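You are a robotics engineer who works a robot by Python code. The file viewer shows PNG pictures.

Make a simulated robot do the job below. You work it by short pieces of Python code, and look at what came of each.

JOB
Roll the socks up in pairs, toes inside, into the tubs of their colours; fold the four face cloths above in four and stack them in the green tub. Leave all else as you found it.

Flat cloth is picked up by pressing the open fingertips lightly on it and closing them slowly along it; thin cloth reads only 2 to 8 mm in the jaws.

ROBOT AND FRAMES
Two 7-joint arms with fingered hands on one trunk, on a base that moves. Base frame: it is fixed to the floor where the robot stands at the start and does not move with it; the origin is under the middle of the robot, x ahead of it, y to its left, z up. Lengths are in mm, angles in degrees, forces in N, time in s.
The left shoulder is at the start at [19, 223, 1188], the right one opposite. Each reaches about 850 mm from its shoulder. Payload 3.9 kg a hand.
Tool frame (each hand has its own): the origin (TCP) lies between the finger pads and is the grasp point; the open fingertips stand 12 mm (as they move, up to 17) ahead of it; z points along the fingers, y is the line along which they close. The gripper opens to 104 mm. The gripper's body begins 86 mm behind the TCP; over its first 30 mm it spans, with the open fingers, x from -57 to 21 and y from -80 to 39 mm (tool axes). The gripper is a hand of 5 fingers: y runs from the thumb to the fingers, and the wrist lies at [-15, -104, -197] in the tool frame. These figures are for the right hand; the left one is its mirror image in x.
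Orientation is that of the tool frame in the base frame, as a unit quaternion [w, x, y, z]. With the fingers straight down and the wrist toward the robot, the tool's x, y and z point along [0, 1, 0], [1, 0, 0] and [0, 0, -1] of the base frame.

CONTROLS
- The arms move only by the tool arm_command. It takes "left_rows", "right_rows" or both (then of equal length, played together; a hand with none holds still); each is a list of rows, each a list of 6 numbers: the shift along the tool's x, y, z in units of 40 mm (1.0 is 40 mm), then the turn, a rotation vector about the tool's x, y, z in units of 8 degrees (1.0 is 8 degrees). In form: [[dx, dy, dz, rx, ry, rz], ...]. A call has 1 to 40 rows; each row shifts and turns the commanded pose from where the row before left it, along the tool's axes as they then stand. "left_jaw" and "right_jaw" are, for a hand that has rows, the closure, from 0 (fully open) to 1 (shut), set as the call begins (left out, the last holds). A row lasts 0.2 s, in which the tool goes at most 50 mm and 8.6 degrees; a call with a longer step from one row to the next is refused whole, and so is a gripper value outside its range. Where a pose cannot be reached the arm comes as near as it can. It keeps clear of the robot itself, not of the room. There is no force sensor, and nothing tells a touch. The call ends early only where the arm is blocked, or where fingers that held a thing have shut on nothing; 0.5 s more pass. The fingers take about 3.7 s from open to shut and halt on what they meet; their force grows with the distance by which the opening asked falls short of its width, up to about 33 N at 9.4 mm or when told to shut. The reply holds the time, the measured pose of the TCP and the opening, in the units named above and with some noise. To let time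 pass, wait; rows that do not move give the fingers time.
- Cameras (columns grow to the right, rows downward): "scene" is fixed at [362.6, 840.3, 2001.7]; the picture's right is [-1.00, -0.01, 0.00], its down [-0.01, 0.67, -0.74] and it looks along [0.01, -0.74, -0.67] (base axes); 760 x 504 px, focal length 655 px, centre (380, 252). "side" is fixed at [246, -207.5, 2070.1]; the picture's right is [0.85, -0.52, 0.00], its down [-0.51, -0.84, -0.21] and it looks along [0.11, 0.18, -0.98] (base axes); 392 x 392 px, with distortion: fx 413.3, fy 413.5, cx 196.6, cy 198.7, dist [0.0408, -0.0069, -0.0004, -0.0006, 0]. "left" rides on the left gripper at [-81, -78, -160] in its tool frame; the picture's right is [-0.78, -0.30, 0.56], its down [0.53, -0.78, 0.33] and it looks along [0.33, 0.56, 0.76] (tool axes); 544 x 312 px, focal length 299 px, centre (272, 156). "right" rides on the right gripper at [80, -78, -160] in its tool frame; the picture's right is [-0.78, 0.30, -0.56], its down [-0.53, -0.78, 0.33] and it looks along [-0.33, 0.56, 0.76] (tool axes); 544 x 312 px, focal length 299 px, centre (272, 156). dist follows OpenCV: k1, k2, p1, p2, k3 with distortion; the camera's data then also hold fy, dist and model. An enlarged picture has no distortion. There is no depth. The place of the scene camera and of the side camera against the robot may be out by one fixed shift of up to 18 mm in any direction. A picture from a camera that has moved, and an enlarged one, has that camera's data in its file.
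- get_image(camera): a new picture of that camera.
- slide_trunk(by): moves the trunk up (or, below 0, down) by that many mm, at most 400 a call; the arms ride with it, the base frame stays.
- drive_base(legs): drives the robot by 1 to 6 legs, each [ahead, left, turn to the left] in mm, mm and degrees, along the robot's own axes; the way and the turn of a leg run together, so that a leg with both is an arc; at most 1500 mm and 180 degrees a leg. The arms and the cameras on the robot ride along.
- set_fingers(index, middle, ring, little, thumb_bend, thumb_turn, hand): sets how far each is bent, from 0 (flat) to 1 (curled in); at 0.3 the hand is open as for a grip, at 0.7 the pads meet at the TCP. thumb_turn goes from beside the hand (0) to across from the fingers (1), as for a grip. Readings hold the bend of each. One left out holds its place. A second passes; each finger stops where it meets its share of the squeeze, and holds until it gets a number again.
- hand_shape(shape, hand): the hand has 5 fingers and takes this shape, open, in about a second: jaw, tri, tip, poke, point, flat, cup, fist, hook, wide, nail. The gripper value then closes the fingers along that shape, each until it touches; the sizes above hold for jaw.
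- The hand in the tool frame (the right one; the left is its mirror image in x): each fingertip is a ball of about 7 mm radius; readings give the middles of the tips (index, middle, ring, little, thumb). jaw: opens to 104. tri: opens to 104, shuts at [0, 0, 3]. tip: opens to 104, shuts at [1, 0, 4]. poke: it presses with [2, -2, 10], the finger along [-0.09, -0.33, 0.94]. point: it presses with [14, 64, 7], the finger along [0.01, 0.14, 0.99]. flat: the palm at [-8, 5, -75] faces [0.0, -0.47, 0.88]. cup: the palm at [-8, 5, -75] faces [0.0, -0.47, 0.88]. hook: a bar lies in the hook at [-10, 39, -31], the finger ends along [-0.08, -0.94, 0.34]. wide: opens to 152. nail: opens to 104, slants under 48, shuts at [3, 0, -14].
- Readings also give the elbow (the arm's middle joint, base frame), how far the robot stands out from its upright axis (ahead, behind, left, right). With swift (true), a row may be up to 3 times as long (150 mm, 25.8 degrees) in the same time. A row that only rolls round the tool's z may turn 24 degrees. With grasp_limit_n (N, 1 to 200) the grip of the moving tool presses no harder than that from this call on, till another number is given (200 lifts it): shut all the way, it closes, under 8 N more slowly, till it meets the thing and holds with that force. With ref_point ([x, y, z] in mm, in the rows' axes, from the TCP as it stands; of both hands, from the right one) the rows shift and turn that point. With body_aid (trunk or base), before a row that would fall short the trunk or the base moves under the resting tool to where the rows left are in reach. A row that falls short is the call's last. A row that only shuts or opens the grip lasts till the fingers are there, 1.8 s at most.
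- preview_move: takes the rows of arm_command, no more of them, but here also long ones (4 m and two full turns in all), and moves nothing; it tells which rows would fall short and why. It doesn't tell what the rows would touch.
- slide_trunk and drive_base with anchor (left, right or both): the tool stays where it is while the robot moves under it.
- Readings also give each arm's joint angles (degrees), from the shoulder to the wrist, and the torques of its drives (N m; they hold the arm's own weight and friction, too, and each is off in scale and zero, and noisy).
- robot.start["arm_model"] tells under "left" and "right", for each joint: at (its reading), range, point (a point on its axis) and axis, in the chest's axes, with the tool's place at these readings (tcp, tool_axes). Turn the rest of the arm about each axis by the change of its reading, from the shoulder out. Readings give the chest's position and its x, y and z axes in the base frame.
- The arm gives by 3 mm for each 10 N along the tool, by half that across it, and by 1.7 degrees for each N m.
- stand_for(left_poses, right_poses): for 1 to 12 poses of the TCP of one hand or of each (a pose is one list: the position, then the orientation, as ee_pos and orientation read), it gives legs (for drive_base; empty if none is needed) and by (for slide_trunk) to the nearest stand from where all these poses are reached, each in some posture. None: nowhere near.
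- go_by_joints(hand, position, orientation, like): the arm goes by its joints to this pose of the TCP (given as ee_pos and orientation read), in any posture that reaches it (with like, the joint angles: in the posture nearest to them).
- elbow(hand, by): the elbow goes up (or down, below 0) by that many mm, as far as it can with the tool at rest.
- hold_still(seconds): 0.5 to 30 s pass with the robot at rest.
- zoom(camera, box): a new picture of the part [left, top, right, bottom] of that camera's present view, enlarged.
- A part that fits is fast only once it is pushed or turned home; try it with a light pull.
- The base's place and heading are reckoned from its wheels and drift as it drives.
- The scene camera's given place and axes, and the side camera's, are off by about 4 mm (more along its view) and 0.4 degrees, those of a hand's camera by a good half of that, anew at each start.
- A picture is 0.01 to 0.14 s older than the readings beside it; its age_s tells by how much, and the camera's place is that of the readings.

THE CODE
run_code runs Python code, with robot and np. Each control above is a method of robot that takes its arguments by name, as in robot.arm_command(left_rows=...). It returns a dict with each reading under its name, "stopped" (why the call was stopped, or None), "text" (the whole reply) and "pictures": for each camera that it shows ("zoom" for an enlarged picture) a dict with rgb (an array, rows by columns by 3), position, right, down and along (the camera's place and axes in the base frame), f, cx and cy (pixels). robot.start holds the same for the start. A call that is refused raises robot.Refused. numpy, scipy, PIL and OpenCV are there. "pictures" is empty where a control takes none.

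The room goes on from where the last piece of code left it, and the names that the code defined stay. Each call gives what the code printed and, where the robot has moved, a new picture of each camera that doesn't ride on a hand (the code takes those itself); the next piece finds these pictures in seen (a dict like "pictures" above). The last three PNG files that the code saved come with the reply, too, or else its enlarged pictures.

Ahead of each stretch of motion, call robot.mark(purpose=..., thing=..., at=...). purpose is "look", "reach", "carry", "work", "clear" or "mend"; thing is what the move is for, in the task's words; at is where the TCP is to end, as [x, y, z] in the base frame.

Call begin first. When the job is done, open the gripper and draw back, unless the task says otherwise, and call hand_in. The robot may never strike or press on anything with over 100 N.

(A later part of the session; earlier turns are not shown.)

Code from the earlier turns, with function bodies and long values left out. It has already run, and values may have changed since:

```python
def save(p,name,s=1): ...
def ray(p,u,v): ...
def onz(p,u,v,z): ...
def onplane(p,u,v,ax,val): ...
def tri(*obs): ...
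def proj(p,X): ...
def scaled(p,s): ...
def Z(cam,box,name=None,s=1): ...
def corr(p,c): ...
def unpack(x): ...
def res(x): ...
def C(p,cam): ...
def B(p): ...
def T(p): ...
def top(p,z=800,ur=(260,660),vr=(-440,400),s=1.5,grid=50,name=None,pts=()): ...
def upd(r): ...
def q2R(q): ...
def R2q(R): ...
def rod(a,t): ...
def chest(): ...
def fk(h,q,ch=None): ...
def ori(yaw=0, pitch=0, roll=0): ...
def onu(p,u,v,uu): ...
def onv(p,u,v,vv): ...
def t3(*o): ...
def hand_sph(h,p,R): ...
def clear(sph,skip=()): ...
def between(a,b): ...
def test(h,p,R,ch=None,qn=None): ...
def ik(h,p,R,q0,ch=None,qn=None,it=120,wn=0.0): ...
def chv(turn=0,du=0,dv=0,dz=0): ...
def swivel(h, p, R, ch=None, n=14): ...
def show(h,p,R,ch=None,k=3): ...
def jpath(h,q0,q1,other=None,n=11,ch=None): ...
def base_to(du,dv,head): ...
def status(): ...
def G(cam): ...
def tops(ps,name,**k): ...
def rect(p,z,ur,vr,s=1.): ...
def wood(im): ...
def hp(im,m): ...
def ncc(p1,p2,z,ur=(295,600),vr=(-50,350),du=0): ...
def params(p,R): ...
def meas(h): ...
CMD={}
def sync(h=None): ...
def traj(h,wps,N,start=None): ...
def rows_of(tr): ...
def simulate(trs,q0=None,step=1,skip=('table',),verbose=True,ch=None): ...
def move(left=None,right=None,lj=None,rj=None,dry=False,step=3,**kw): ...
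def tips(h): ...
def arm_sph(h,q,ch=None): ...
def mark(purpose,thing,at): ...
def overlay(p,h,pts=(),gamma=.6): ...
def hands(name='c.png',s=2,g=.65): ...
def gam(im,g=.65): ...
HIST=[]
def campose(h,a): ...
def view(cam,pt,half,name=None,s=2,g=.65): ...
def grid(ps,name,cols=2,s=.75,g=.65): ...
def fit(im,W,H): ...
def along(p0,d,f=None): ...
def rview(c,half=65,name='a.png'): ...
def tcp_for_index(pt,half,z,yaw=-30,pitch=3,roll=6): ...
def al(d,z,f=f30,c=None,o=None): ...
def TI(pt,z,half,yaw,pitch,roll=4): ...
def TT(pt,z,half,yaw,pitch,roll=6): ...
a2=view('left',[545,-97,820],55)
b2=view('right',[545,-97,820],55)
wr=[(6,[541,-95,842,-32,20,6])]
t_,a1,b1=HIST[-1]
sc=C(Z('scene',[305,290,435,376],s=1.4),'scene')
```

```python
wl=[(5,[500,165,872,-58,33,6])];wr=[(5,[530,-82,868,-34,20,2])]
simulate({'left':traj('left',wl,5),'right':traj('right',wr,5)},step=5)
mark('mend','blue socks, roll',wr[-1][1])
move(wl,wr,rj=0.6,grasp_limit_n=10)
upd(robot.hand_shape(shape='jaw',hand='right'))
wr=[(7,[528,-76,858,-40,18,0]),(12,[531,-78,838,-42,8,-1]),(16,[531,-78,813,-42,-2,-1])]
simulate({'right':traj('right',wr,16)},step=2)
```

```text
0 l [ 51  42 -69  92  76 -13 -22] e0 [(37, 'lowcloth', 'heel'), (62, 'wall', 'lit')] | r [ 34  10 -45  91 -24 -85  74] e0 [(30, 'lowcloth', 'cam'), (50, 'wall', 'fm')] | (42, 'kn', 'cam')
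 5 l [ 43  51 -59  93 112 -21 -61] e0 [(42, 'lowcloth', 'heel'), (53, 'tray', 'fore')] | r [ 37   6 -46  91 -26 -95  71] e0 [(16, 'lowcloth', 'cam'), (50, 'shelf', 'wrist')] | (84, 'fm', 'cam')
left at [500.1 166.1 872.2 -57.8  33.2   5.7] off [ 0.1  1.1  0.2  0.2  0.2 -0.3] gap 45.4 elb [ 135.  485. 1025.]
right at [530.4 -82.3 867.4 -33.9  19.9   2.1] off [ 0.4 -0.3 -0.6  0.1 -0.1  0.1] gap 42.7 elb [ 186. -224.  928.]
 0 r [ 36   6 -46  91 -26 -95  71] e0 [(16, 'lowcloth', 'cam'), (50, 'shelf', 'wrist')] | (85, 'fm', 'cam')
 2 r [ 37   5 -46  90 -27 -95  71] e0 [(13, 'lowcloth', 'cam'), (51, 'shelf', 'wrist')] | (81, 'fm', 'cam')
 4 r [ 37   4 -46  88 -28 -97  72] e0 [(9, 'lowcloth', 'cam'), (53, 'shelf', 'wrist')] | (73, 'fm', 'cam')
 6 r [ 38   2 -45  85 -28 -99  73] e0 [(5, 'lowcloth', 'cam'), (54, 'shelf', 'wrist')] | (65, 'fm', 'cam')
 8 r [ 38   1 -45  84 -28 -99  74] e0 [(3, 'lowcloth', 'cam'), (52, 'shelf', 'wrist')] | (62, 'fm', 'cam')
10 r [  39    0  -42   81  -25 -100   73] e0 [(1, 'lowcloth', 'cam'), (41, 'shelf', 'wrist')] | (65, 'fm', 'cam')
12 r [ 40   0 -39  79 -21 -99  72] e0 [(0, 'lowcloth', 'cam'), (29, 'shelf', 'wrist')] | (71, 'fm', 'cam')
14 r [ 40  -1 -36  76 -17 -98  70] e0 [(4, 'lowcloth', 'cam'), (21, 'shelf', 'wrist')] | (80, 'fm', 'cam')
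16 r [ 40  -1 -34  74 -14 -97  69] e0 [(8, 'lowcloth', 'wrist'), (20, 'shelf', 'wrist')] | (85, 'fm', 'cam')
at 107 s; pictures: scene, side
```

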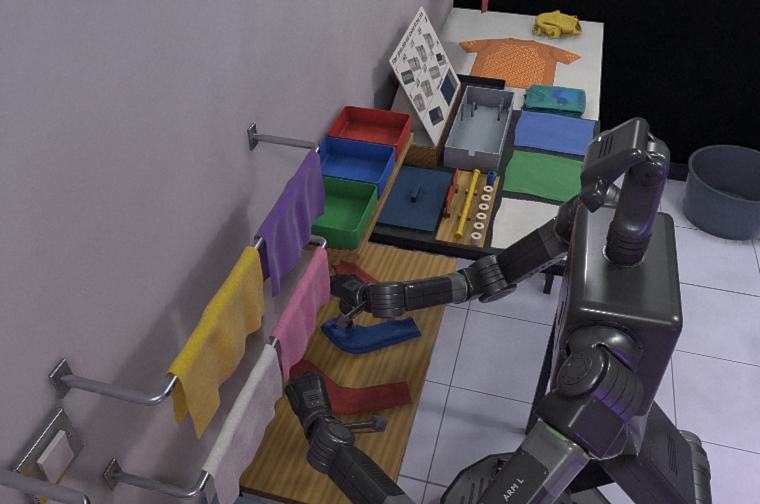

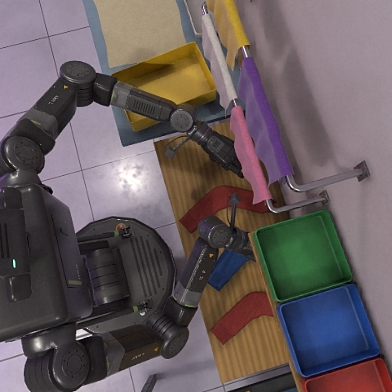

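```python
wr=[(8,[531,-80,852,-35,18,0]),(11,[532,-80,838,-36,9,-1]),(16,[532,-80,813,-36,-2,-1])]
simulate({'right':traj('right',wr,16)},step=4)
mark('reach','blue socks, roll',wr[-1][1])
move(right=wr,rj=0.6);print(tips('right'))
rview([525,-80,820],60);
```

```text
0 r [ 36   6 -46  91 -26 -95  71] e0 [(16, 'lowcloth', 'cam'), (50, 'shelf', 'wrist')] | (85, 'fm', 'cam')
 4 r [ 37   6 -46  90 -26 -95  71] e0 [(15, 'lowcloth', 'cam'), (51, 'shelf', 'wrist')] | (79, 'fm', 'cam')
 8 r [ 37   4 -45  87 -26 -95  71] e0 [(15, 'lowcloth', 'cam'), (53, 'shelf', 'wrist')] | (68, 'fm', 'cam')
12 r [ 39   2 -39  81 -17 -96  67] e0 [(3, 'lowcloth', 'cam'), (23, 'shelf', 'wrist')] | (76, 'fm', 'cam')
16 r [ 40   2 -35  77 -10 -95  65] e0 [(9, 'lowcloth', 'cam'), (17, 'shelf', 'wrist')] | (86, 'fm', 'cam')
right at [532.3 -80.  814.6 -35.7  -1.9  -1. ] off [ 0.3  0.   1.6  0.3  0.1 -0. ] gap 43.0 elb [ 204. -201.  942.]
[[ 558.1  -92.1  808.7]
 [ 547.6 -105.3  809.3]
 [ 540.3 -119.3  813.1]
 [ 532.4 -132.4  825.7]
 [ 509.5  -63.2  812.4]]
at 111 s; pictures: scene, side, a.png
```

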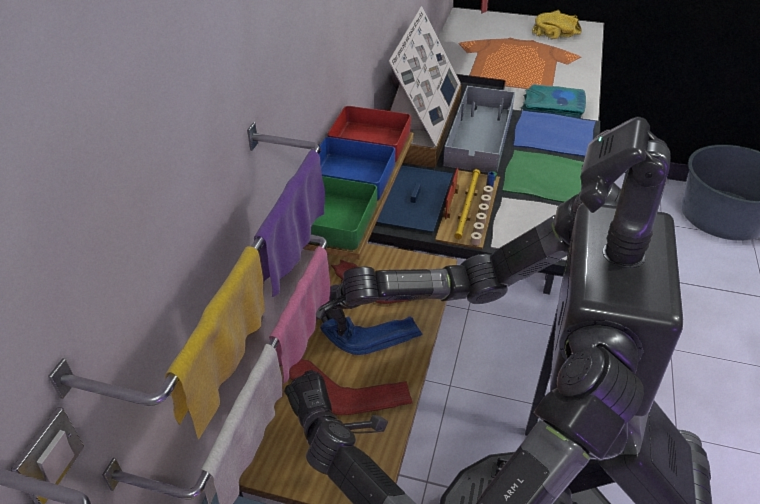

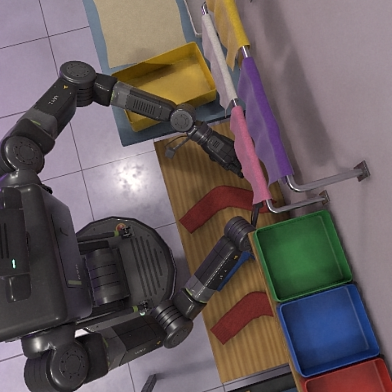

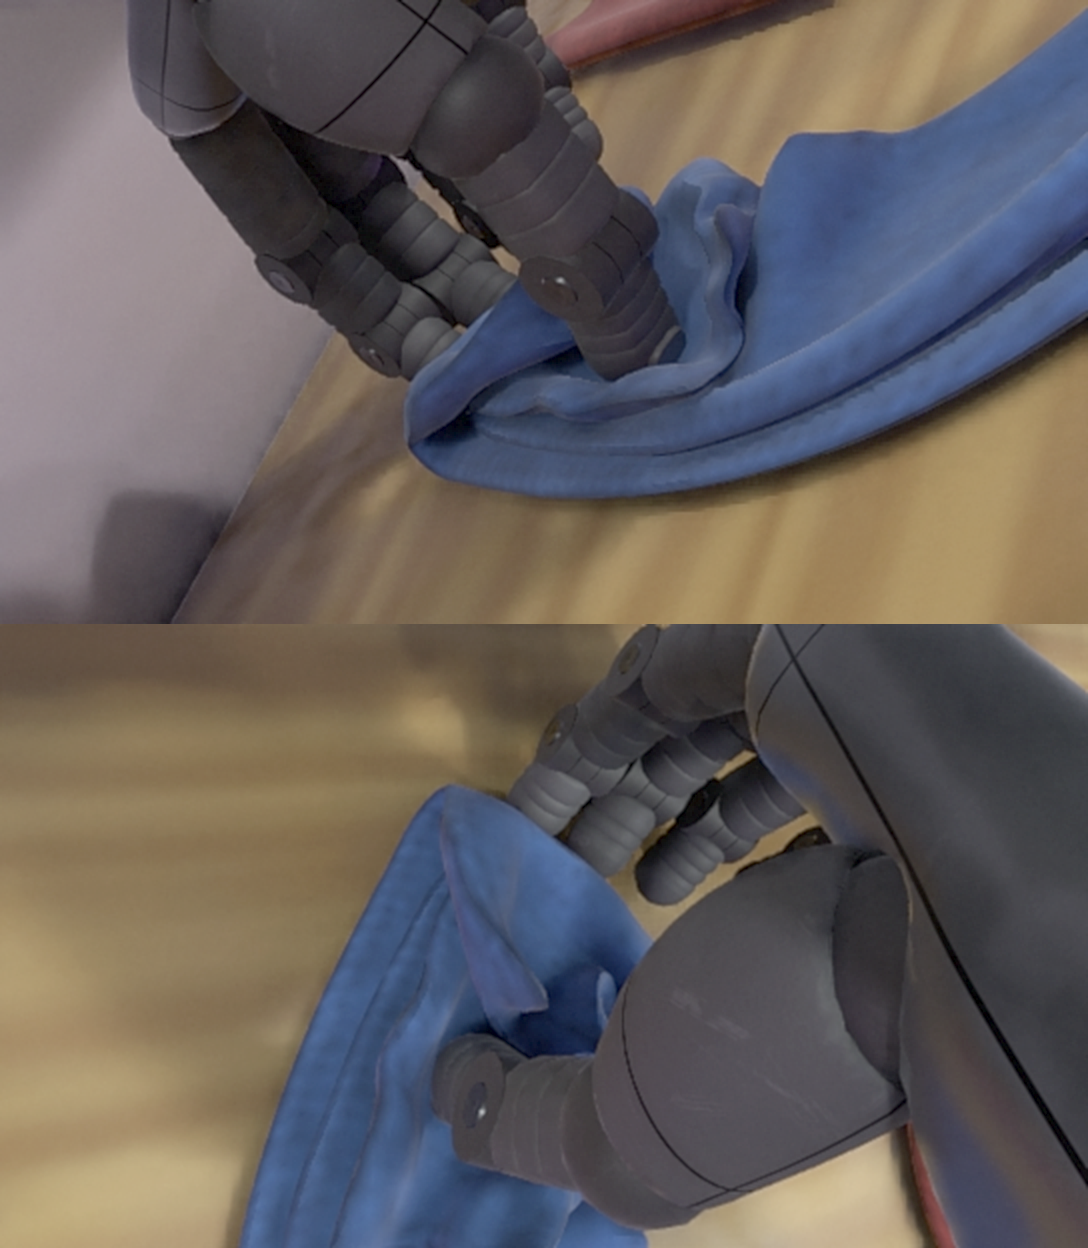

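```python
TP=[509.5,-63.2]
wr=[(2,TT(TP,811.5,25,-36,1,-1)),(6,TT(TP,812,15,-34,22,-1)),(8,TT(TP,812,14,-34,26,-1))]
mark('work','blue socks, roll',wr[-1][1])
move(right=wr,rj=0.87,grasp_limit_n=10);print(tips('right'))
rview([520,-75,820],55);
```

```text
right at [518.5 -69.7 820.8 -33.8  26.   -1. ] off [-0.3 -0.3 -0.2  0.2  0.   0. ] gap 12.5 elb [ 169. -212.  916.]
[[ 531.7  -71.   823.7]
 [ 521.9  -85.4  823.3]
 [ 510.3  -97.2  823.8]
 [ 498.6 -108.1  837.8]
 [ 513.5  -65.4  815.7]]
at 113 s; pictures: scene, side, a.png
```

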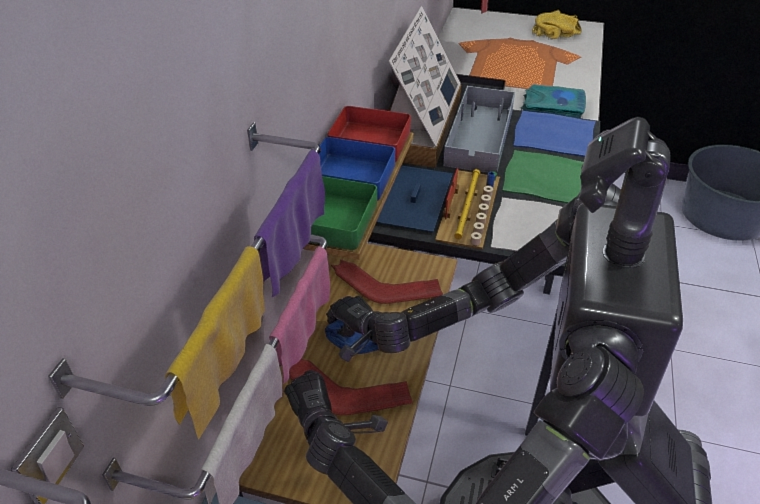

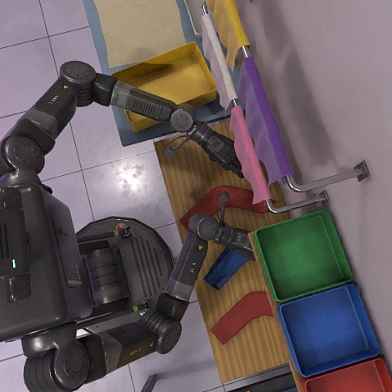

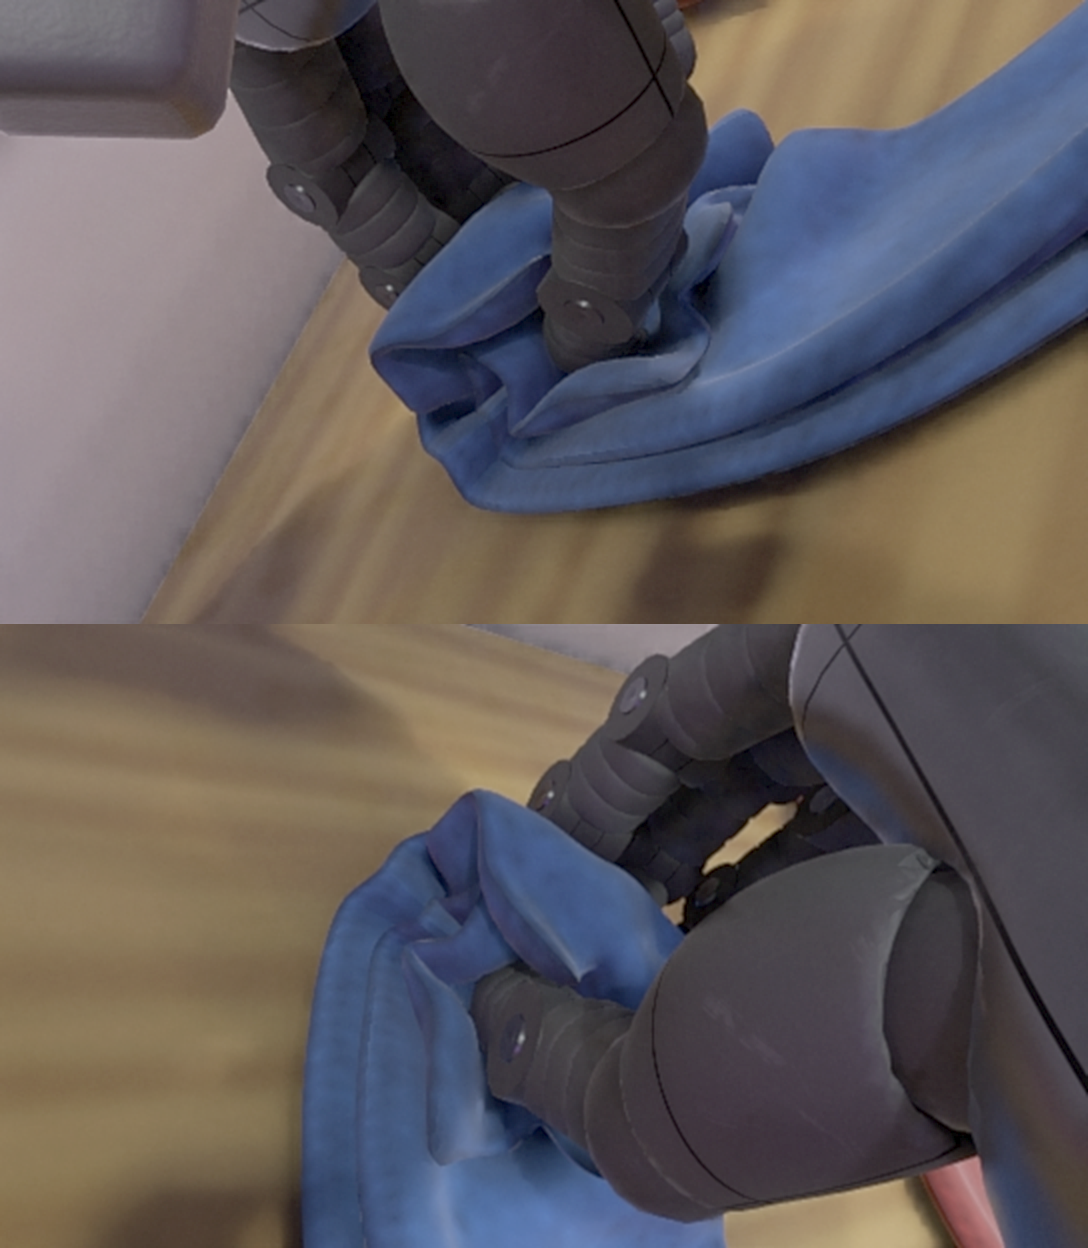

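```python
c0=CMD['right'].copy()
move(right=[(4,list(c0))],rj=1,grasp_limit_n=5);print(tips('right'))
wr=[(4,[517,-68,846,-32,36,0]),(8,[500,-60,850,-24,48,0])]
simulate({'right':traj('right',wr,8)},step=4,skip=())
mark('work','blue socks, roll',wr[-1][1])
move(right=wr);print(tips('right'))
rview([505,-65,825],60);
```

```text
right at [518.5 -69.8 820.8 -33.8  25.9  -1. ] off [-0.3 -0.4 -0.2  0.2 -0.1 -0. ] gap 8.2 elb [ 169. -212.  916.]
[[ 531.2  -70.9  821.6]
 [ 520.9  -84.8  821. ]
 [ 507.7  -97.1  823.2]
 [ 496.4 -106.8  835.3]
 [ 513.7  -66.9  815.5]]
 0 r [ 33   4 -52  84 -36 -92  78] e0 [(18, 'table', 'thm'), (74, 'lowcloth', 'cam')] | (48, 'fm', 'cam')
 4 r [ 33   6 -57  87 -44 -91  81] e0 [(32, 'table', 'thm'), (84, 'wall', 'fm')] | (57, 'kn', 'cam')
 8 r [ 30  12 -65  91 -54 -87  87] e0 [(23, 'table', 'thm'), (100, 'lowcloth', 'kn')] | (102, 'kn', 'cam')
right at [ 5.003e+02 -6.170e+01  8.496e+02 -2.350e+01  4.790e+01 -6.000e-01] off [ 0.3 -1.7 -0.4  0.5 -0.1 -0.6] gap 7.9 elb [ 149. -254.  908.]
[[ 512.   -60.   854.5]
 [ 504.6  -75.7  853.6]
 [ 492.7  -88.   853.6]
 [ 480.3 -100.   863.7]
 [ 497.2  -60.7  842.6]]
at 117 s; pictures: scene, side, a.png
```

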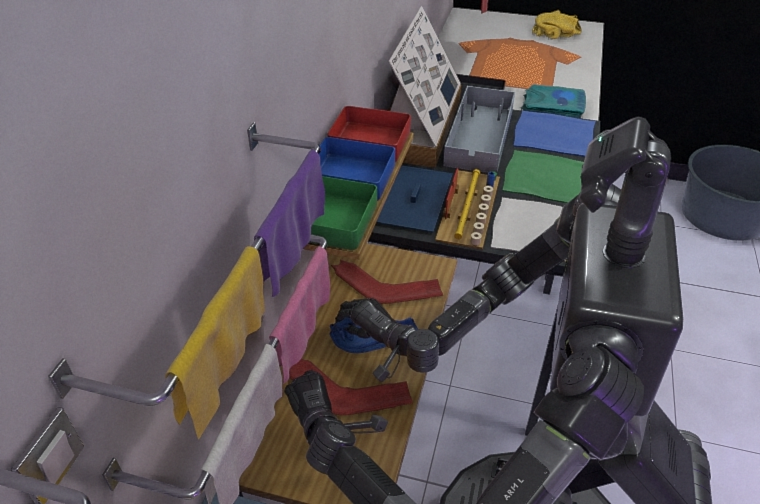

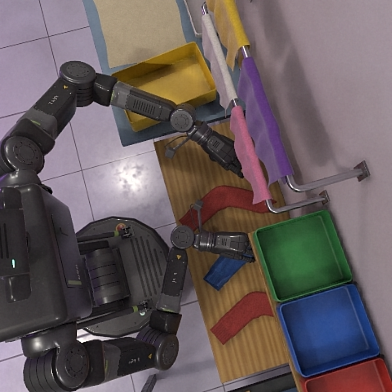

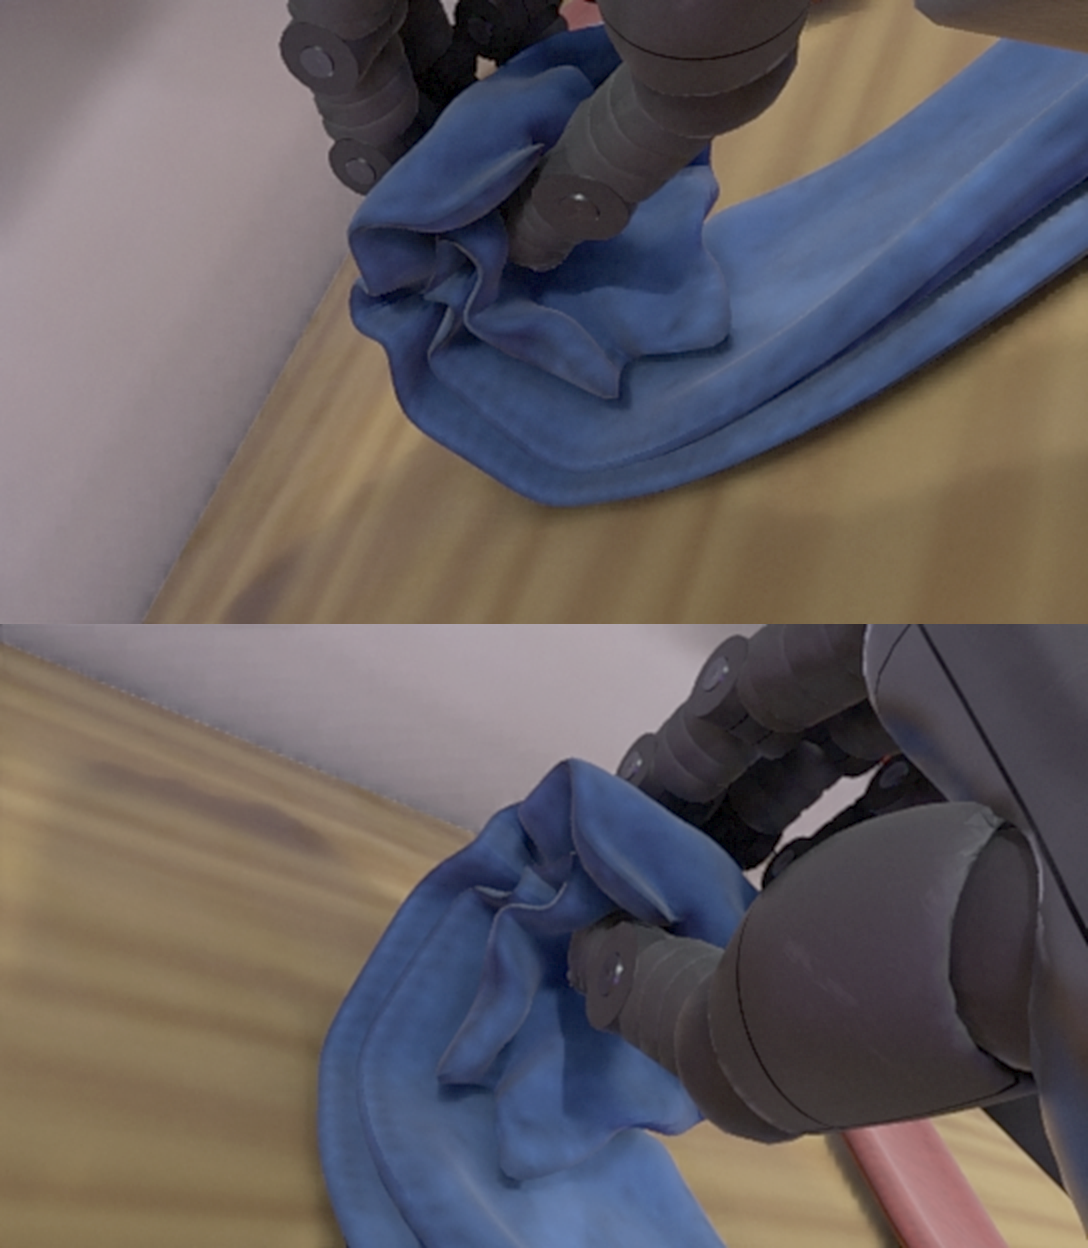

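```python
wr=[(3,[492,-57,857,-18,52,0]),(8,[466,-53,850,-8,54,0])]
simulate({'right':traj('right',wr,8)},step=4,skip=())
mark('work','blue socks, roll',wr[-1][1])
move(right=wr);print(tips('right'))
rview([480,-58,825],60);
```

```text
0 r [ 30  12 -65  91 -54 -87  87] e0 [(23, 'table', 'thm'), (100, 'lowcloth', 'kn')] | (102, 'kn', 'cam')
 4 r [ 29  18 -69  96 -58 -82  90] e0 [(24, 'table', 'thm'), (103, 'lowcloth', 'kn')] | (139, 'cam', 'cam')
 8 r [ 27  23 -72 101 -60 -77  93] e0 [(16, 'table', 'thm'), (99, 'rtable', 'elb')] | (165, 'cam', 'cam')
right at [ 4.665e+02 -5.410e+01  8.499e+02 -7.800e+00  5.380e+01  1.000e-01] off [ 0.5 -1.1 -0.1  0.2 -0.2  0.1] gap 7.9 elb [ 129. -318.  914.]
[[476.7 -49.2 855.9]
 [474.1 -66.4 854.8]
 [466.1 -81.5 854. ]
 [456.6 -96.5 863.3]
 [464.  -54.1 842.7]]
at 120 s; pictures: scene, side, a.png
```

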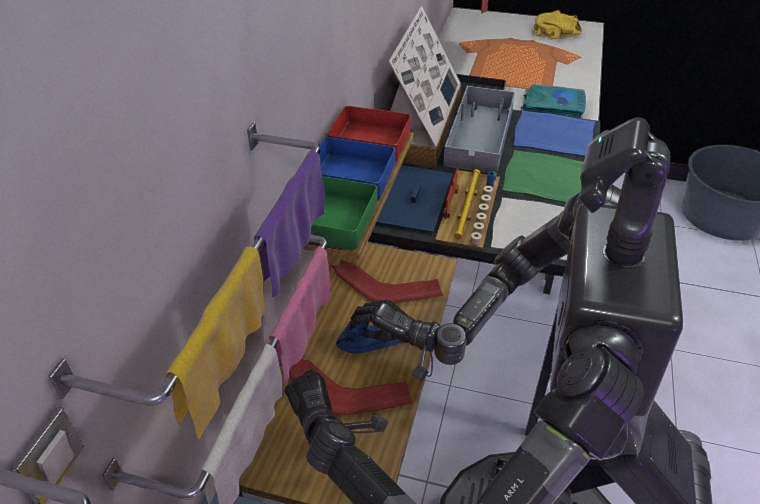

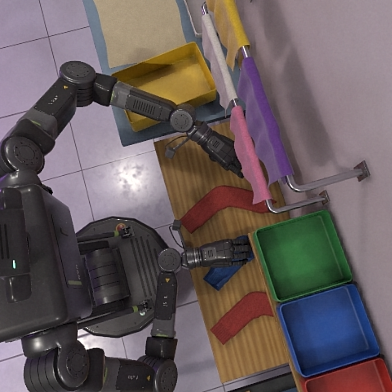

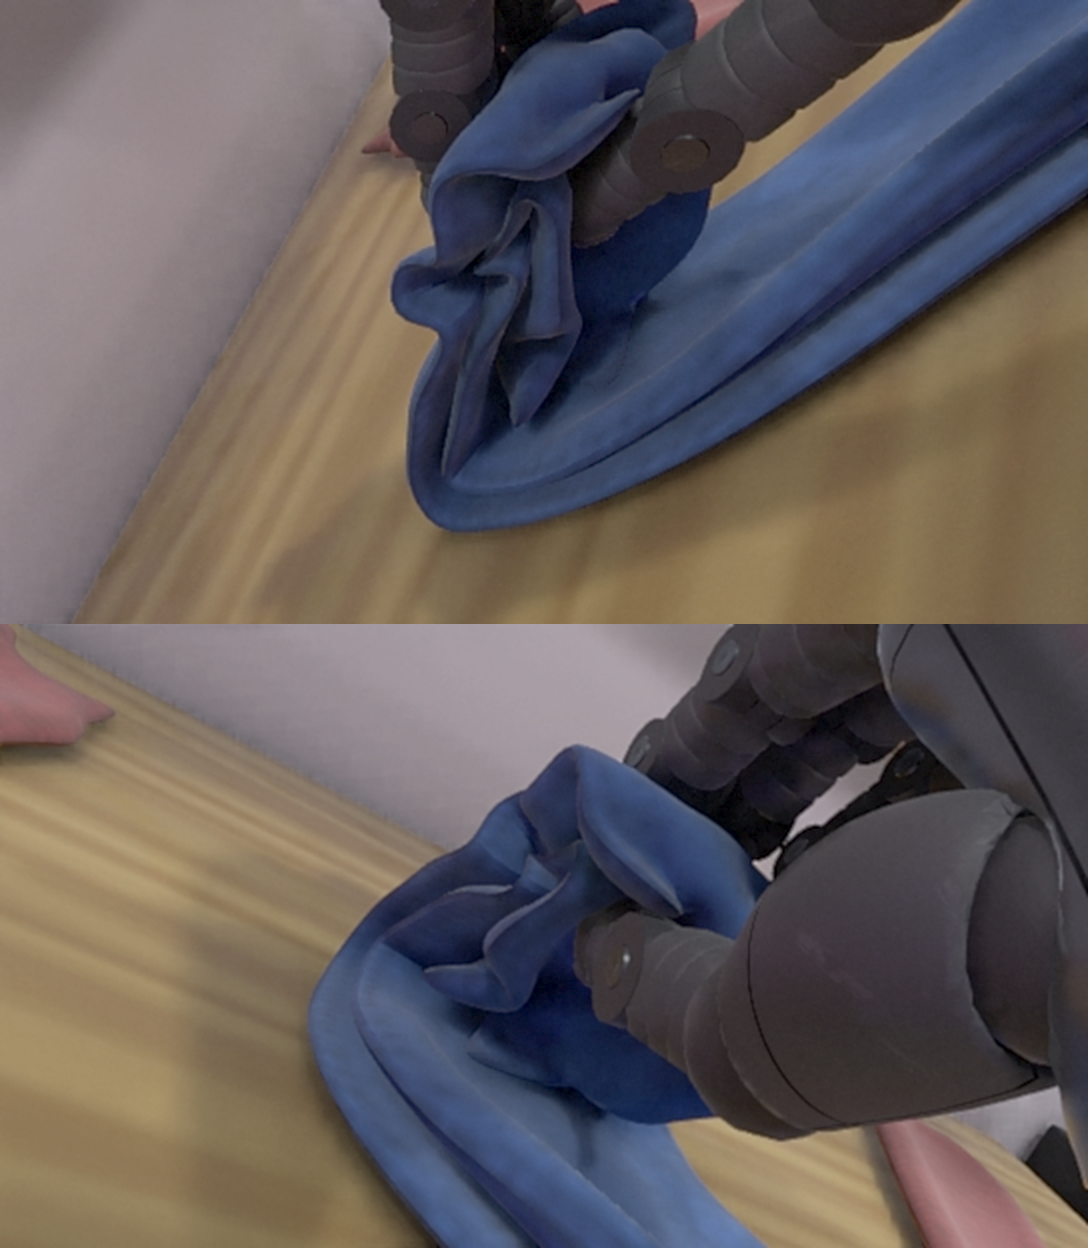

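```python
wr=[(4,[458,-55,838,-2,50,0]),(8,[466,-55,829,0,44,0])]
simulate({'right':traj('right',wr,8)},step=4,skip=())
mark('work','blue socks, roll',wr[-1][1])
move(right=wr);print(tips('right'))
rview([478,-58,822],60);
```

```text
0 r [ 28  24 -72 101 -60 -77  93] e0 [(16, 'table', 'thm'), (98, 'rtable', 'elb')] | (165, 'cam', 'cam')
 4 r [ 28  28 -73 104 -55 -71  93] e0 [(8, 'table', 'thm'), (84, 'rtable', 'elb')] | (178, 'fm', 'fm')
 8 r [ 30  29 -72 105 -46 -68  90] e0 [(6, 'table', 'thm'), (85, 'rtable', 'elb')] | (176, 'fm', 'kn')
right at [ 4.662e+02 -5.660e+01  8.288e+02  4.000e-01  4.400e+01 -4.000e-01] off [ 0.2 -1.6 -0.2  0.4  0.  -0.4] gap 7.9 elb [ 130. -348.  930.]
[[476.5 -50.4 833. ]
 [476.1 -67.7 832.1]
 [470.2 -83.8 832.5]
 [464.4 -99.8 843. ]
 [462.5 -56.9 822.1]]
at 122 s; pictures: scene, side, a.png
```

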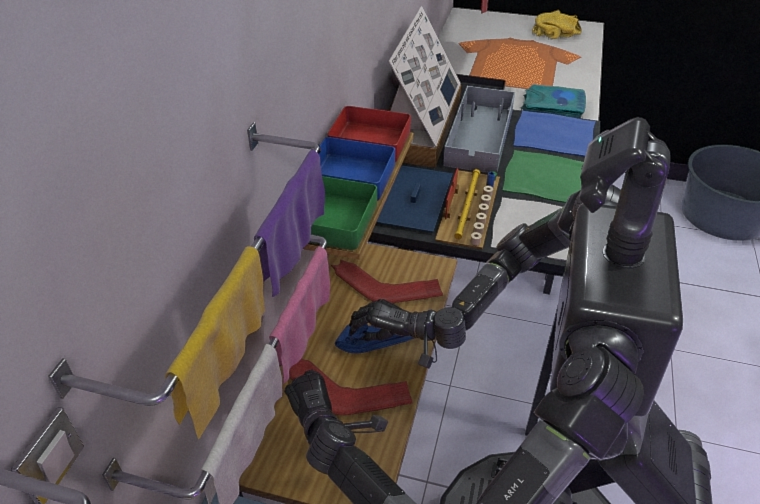

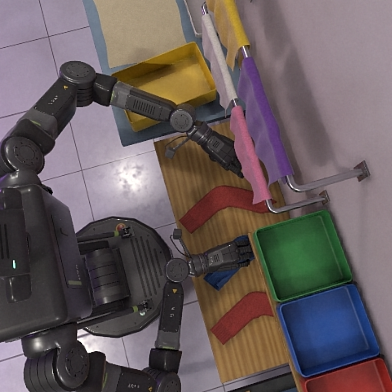

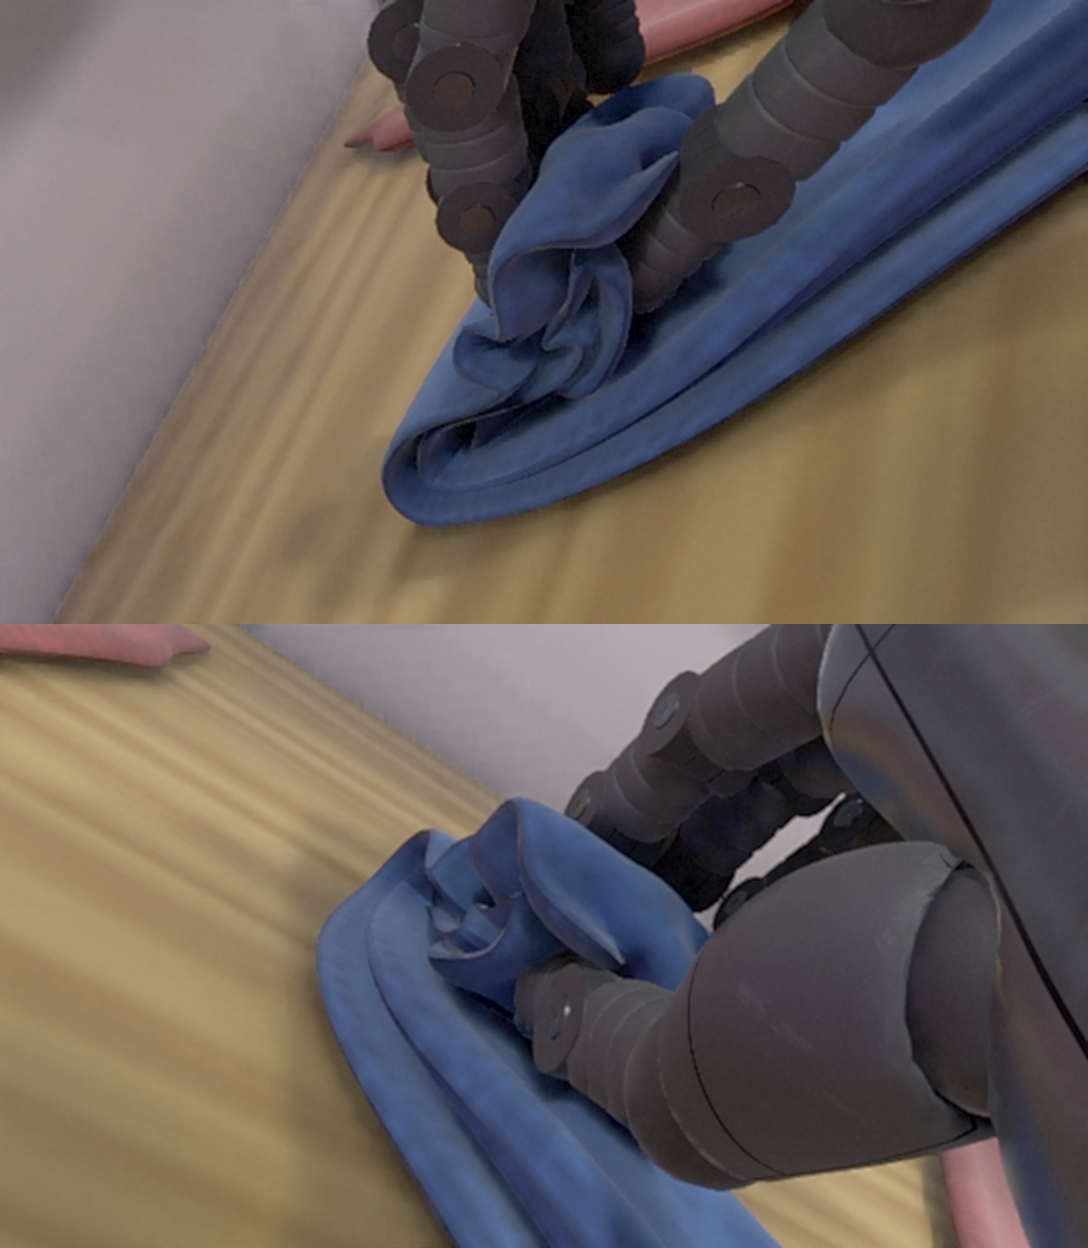

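```python
wr=[(3,TI([472,-56],838,14,0,30,0)),(6,TI([458,-57],837,21,2,14,0)),(9,TI([448,-58],826,22,4,2,0)),(13,TI([450,-58],862,22,4,6,0))]
simulate({'right':traj('right',wr,13)},step=4,skip=())
mark('work','blue socks, roll',wr[-1][1])
move(right=wr,rj=0.7,grasp_limit_n=10);print(tips('right'))
rview([470,-58,822],65);
sc=C(Z('scene',[310,295,440,381],s=1.4),'scene');save(gam(sc['rgb'],.8),'b.png')
```

```text
0 r [ 29  29 -71 105 -46 -68  89] e0 [(6, 'table', 'thm'), (84, 'rtable', 'elb')] | (176, 'fm', 'kn')
 4 r [ 35  30 -66 113 -16 -75  73] e0 [(34, 'table', 'thm'), (94, 'rtable', 'elb')] | (172, 'fm', 'kn')
 8 r [ 41  30 -62 113  13 -83  61] e0 [(52, 'table', 'thm'), (99, 'shelf', 'flange')] | (174, 'fm', 'kn')
12 r [ 42  30 -60 116  14 -86  61] e0 [(78, 'table', 'thm'), (82, 'shelf', 'heel')] | (174, 'fm', 'kn')
13 r [ 43  30 -60 116  14 -86  61] e0 [(79, 'shelf', 'heel'), (82, 'table', 'thm')] | (174, 'fm', 'kn')
right at [ 4.275e+02 -6.020e+01  8.621e+02  4.100e+00  5.900e+00 -1.000e-01] off [-0.2 -0.7 -1.3  0.1 -0.1 -0.1] gap 32.2 elb [ 187. -354.  976.]
[[ 449.2  -53.   859.6]
 [ 450.9  -70.1  860.4]
 [ 452.1  -86.3  864.3]
 [ 454.9 -102.3  876.9]
 [ 405.   -62.2  857.2]]
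at 125 s; pictures: scene, side, a.png, b.png
```

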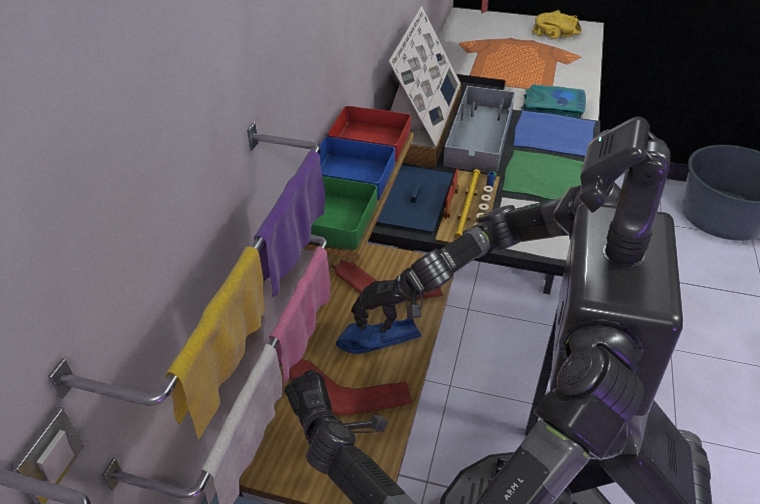

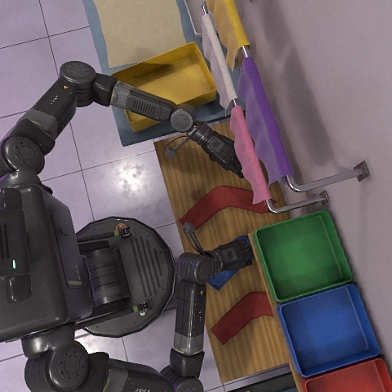

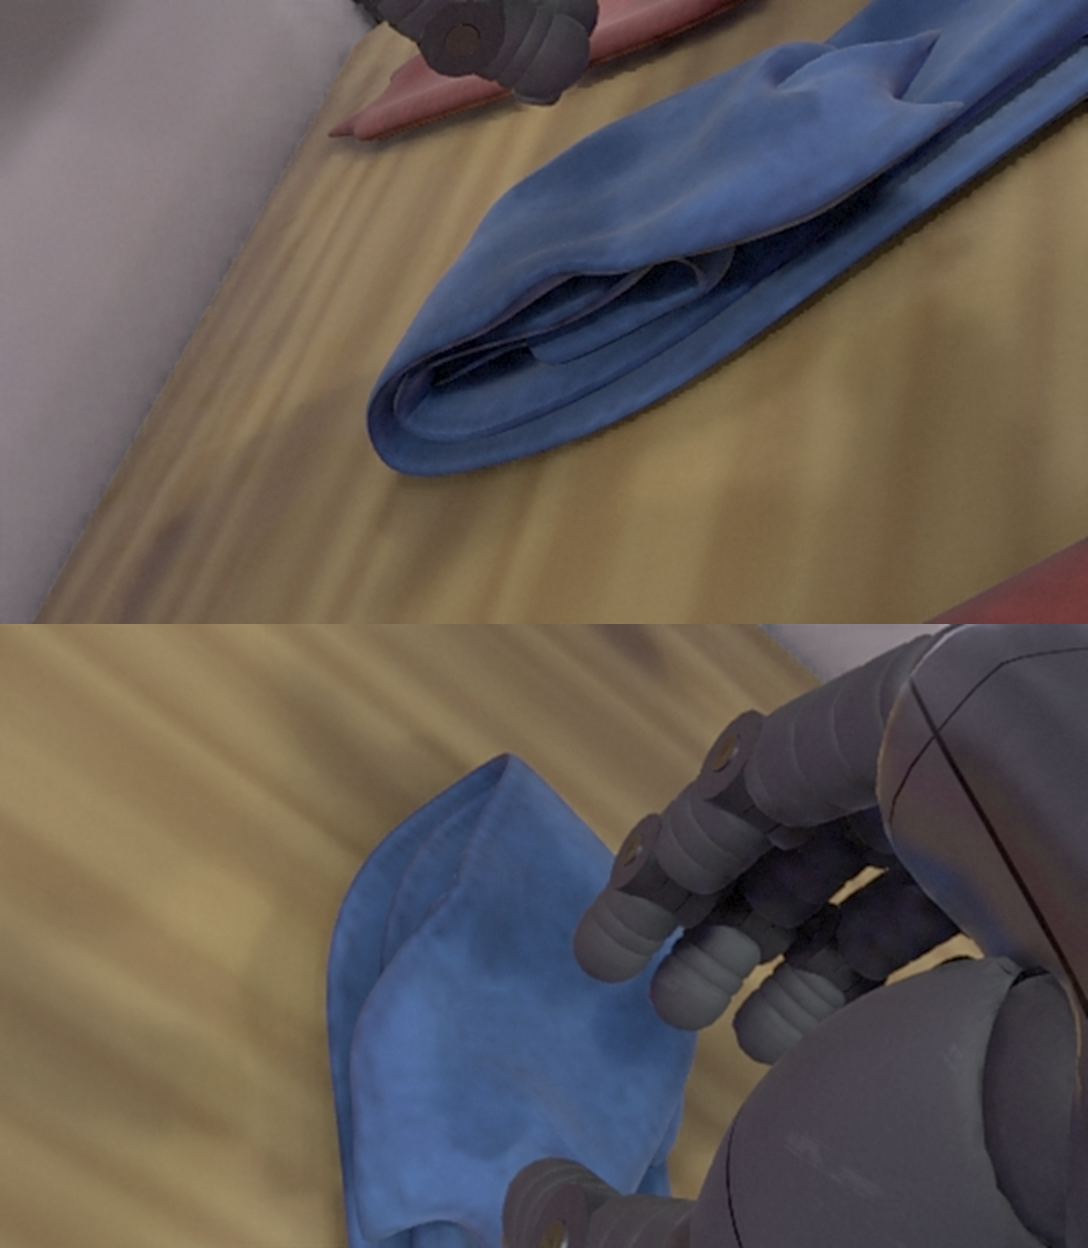

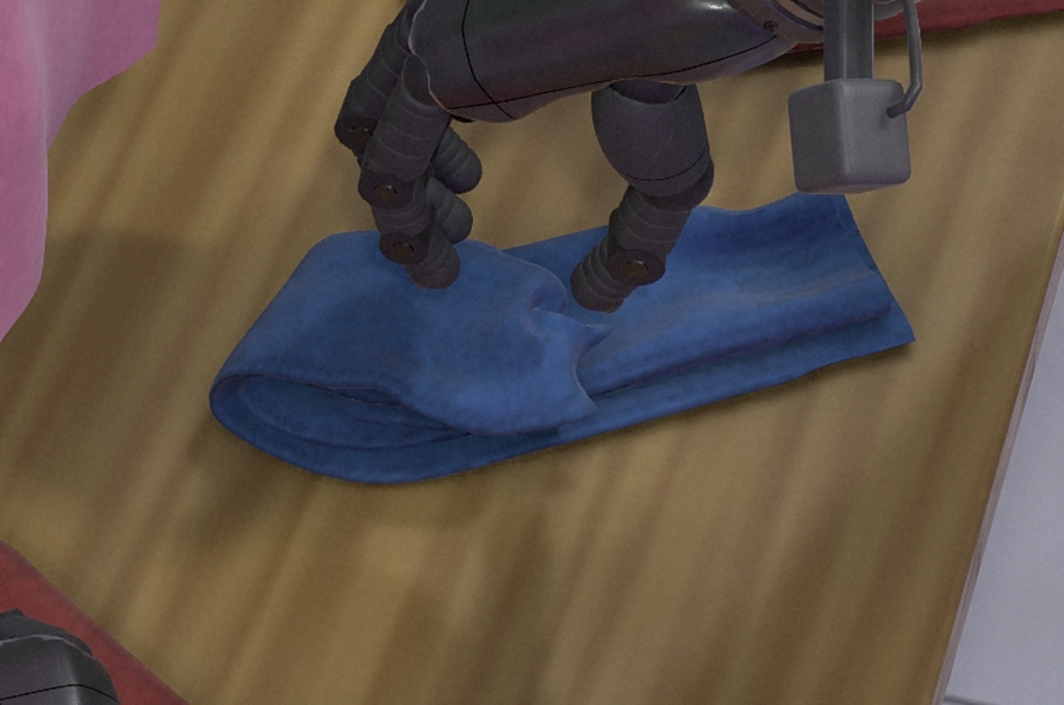

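```python
t_,a1,b1=HIST[-1]
print('foldL',t3((a1,372,415),(b1,508,131)),'Lhorn',t3((a1,962,103),(b1,378,614)))
for px in[(725,255),(700,290),(535,355)]: print(onv(a1,*px,-35),onv(a1,*px,-45))
l1=C(scaled(G('left'),2),'left')
tops([b1,l1,sc],'b.png',z=820,ur=(300,540),vr=(-160,10),s=3.2,grid=20)
```

```text
foldL (array([505., -32., 821.]), [0.4, 0.4]) Lhorn (array([400., -53., 818.]), [0.0, 0.0])
[434. -35. 820.] [438. -45. 815.]
[440. -35. 815.] [444. -45. 810.]
[471. -35. 817.] [476. -45. 812.]
at 125 s; pictures: b.png
```

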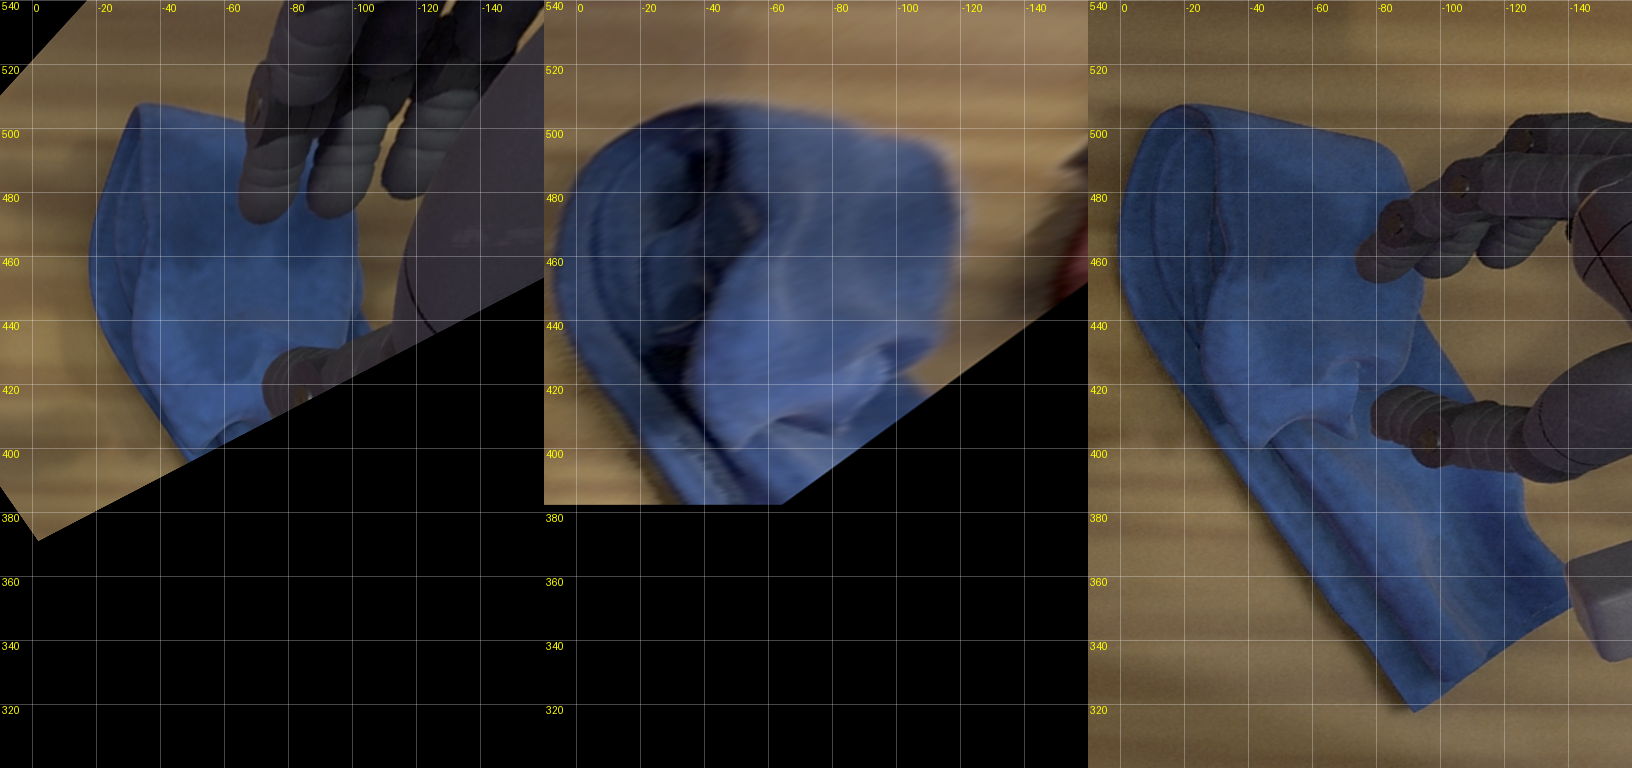

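```python
TP=[427,-63]
wr=[(5,TT(TP,842,30,4,5,0)),(9,TT(TP,815,30,4,3,0))]
mark('reach','blue socks, roll',wr[-1][1])
move(right=wr,rj=0.57);print(tips('right'))
a1=view('left',[455,-60,822],60);b1=view('right',[455,-60,822],60)
wr=[(2,TT(TP,815,26,4,4,0)),(6,TT(TP,815,15,5,20,0)),(8,TT(TP,815,13,5,25,0))]
mark('work','blue socks, roll',wr[-1][1])
move(right=wr,rj=0.87);print(tips('right'))
a2=view('left',[455,-60,822],60);b2=view('right',[455,-60,822],60);grid([a1,b1,a2,b2],'a.png')
```

```text
right at [ 4.569e+02 -6.160e+01  8.200e+02  4.100e+00  3.100e+00 -3.000e-01] off [ 0.1 -0.7  0.2  0.1  0.1 -0.3] gap 44.6 elb [ 191. -344.  973.]
[[ 485.9  -53.3  818.1]
 [ 486.4  -70.3  817.7]
 [ 488.8  -86.8  821.7]
 [ 491.1 -101.9  834.2]
 [ 427.3  -63.5  815.1]]
right at [ 4.374e+02 -6.310e+01  8.223e+02  5.100e+00  2.500e+01 -1.000e-01] off [-0.  -1.  -1.1  0.1  0.  -0.1] gap 11.5 elb [ 136. -370.  948.]
[[ 448.6  -56.7  824.1]
 [ 450.9  -73.2  824. ]
 [ 445.3  -90.4  824.6]
 [ 443.7 -104.7  837.5]
 [ 429.1  -62.5  816.3]]
at 130 s; pictures: scene, side, a.png
```

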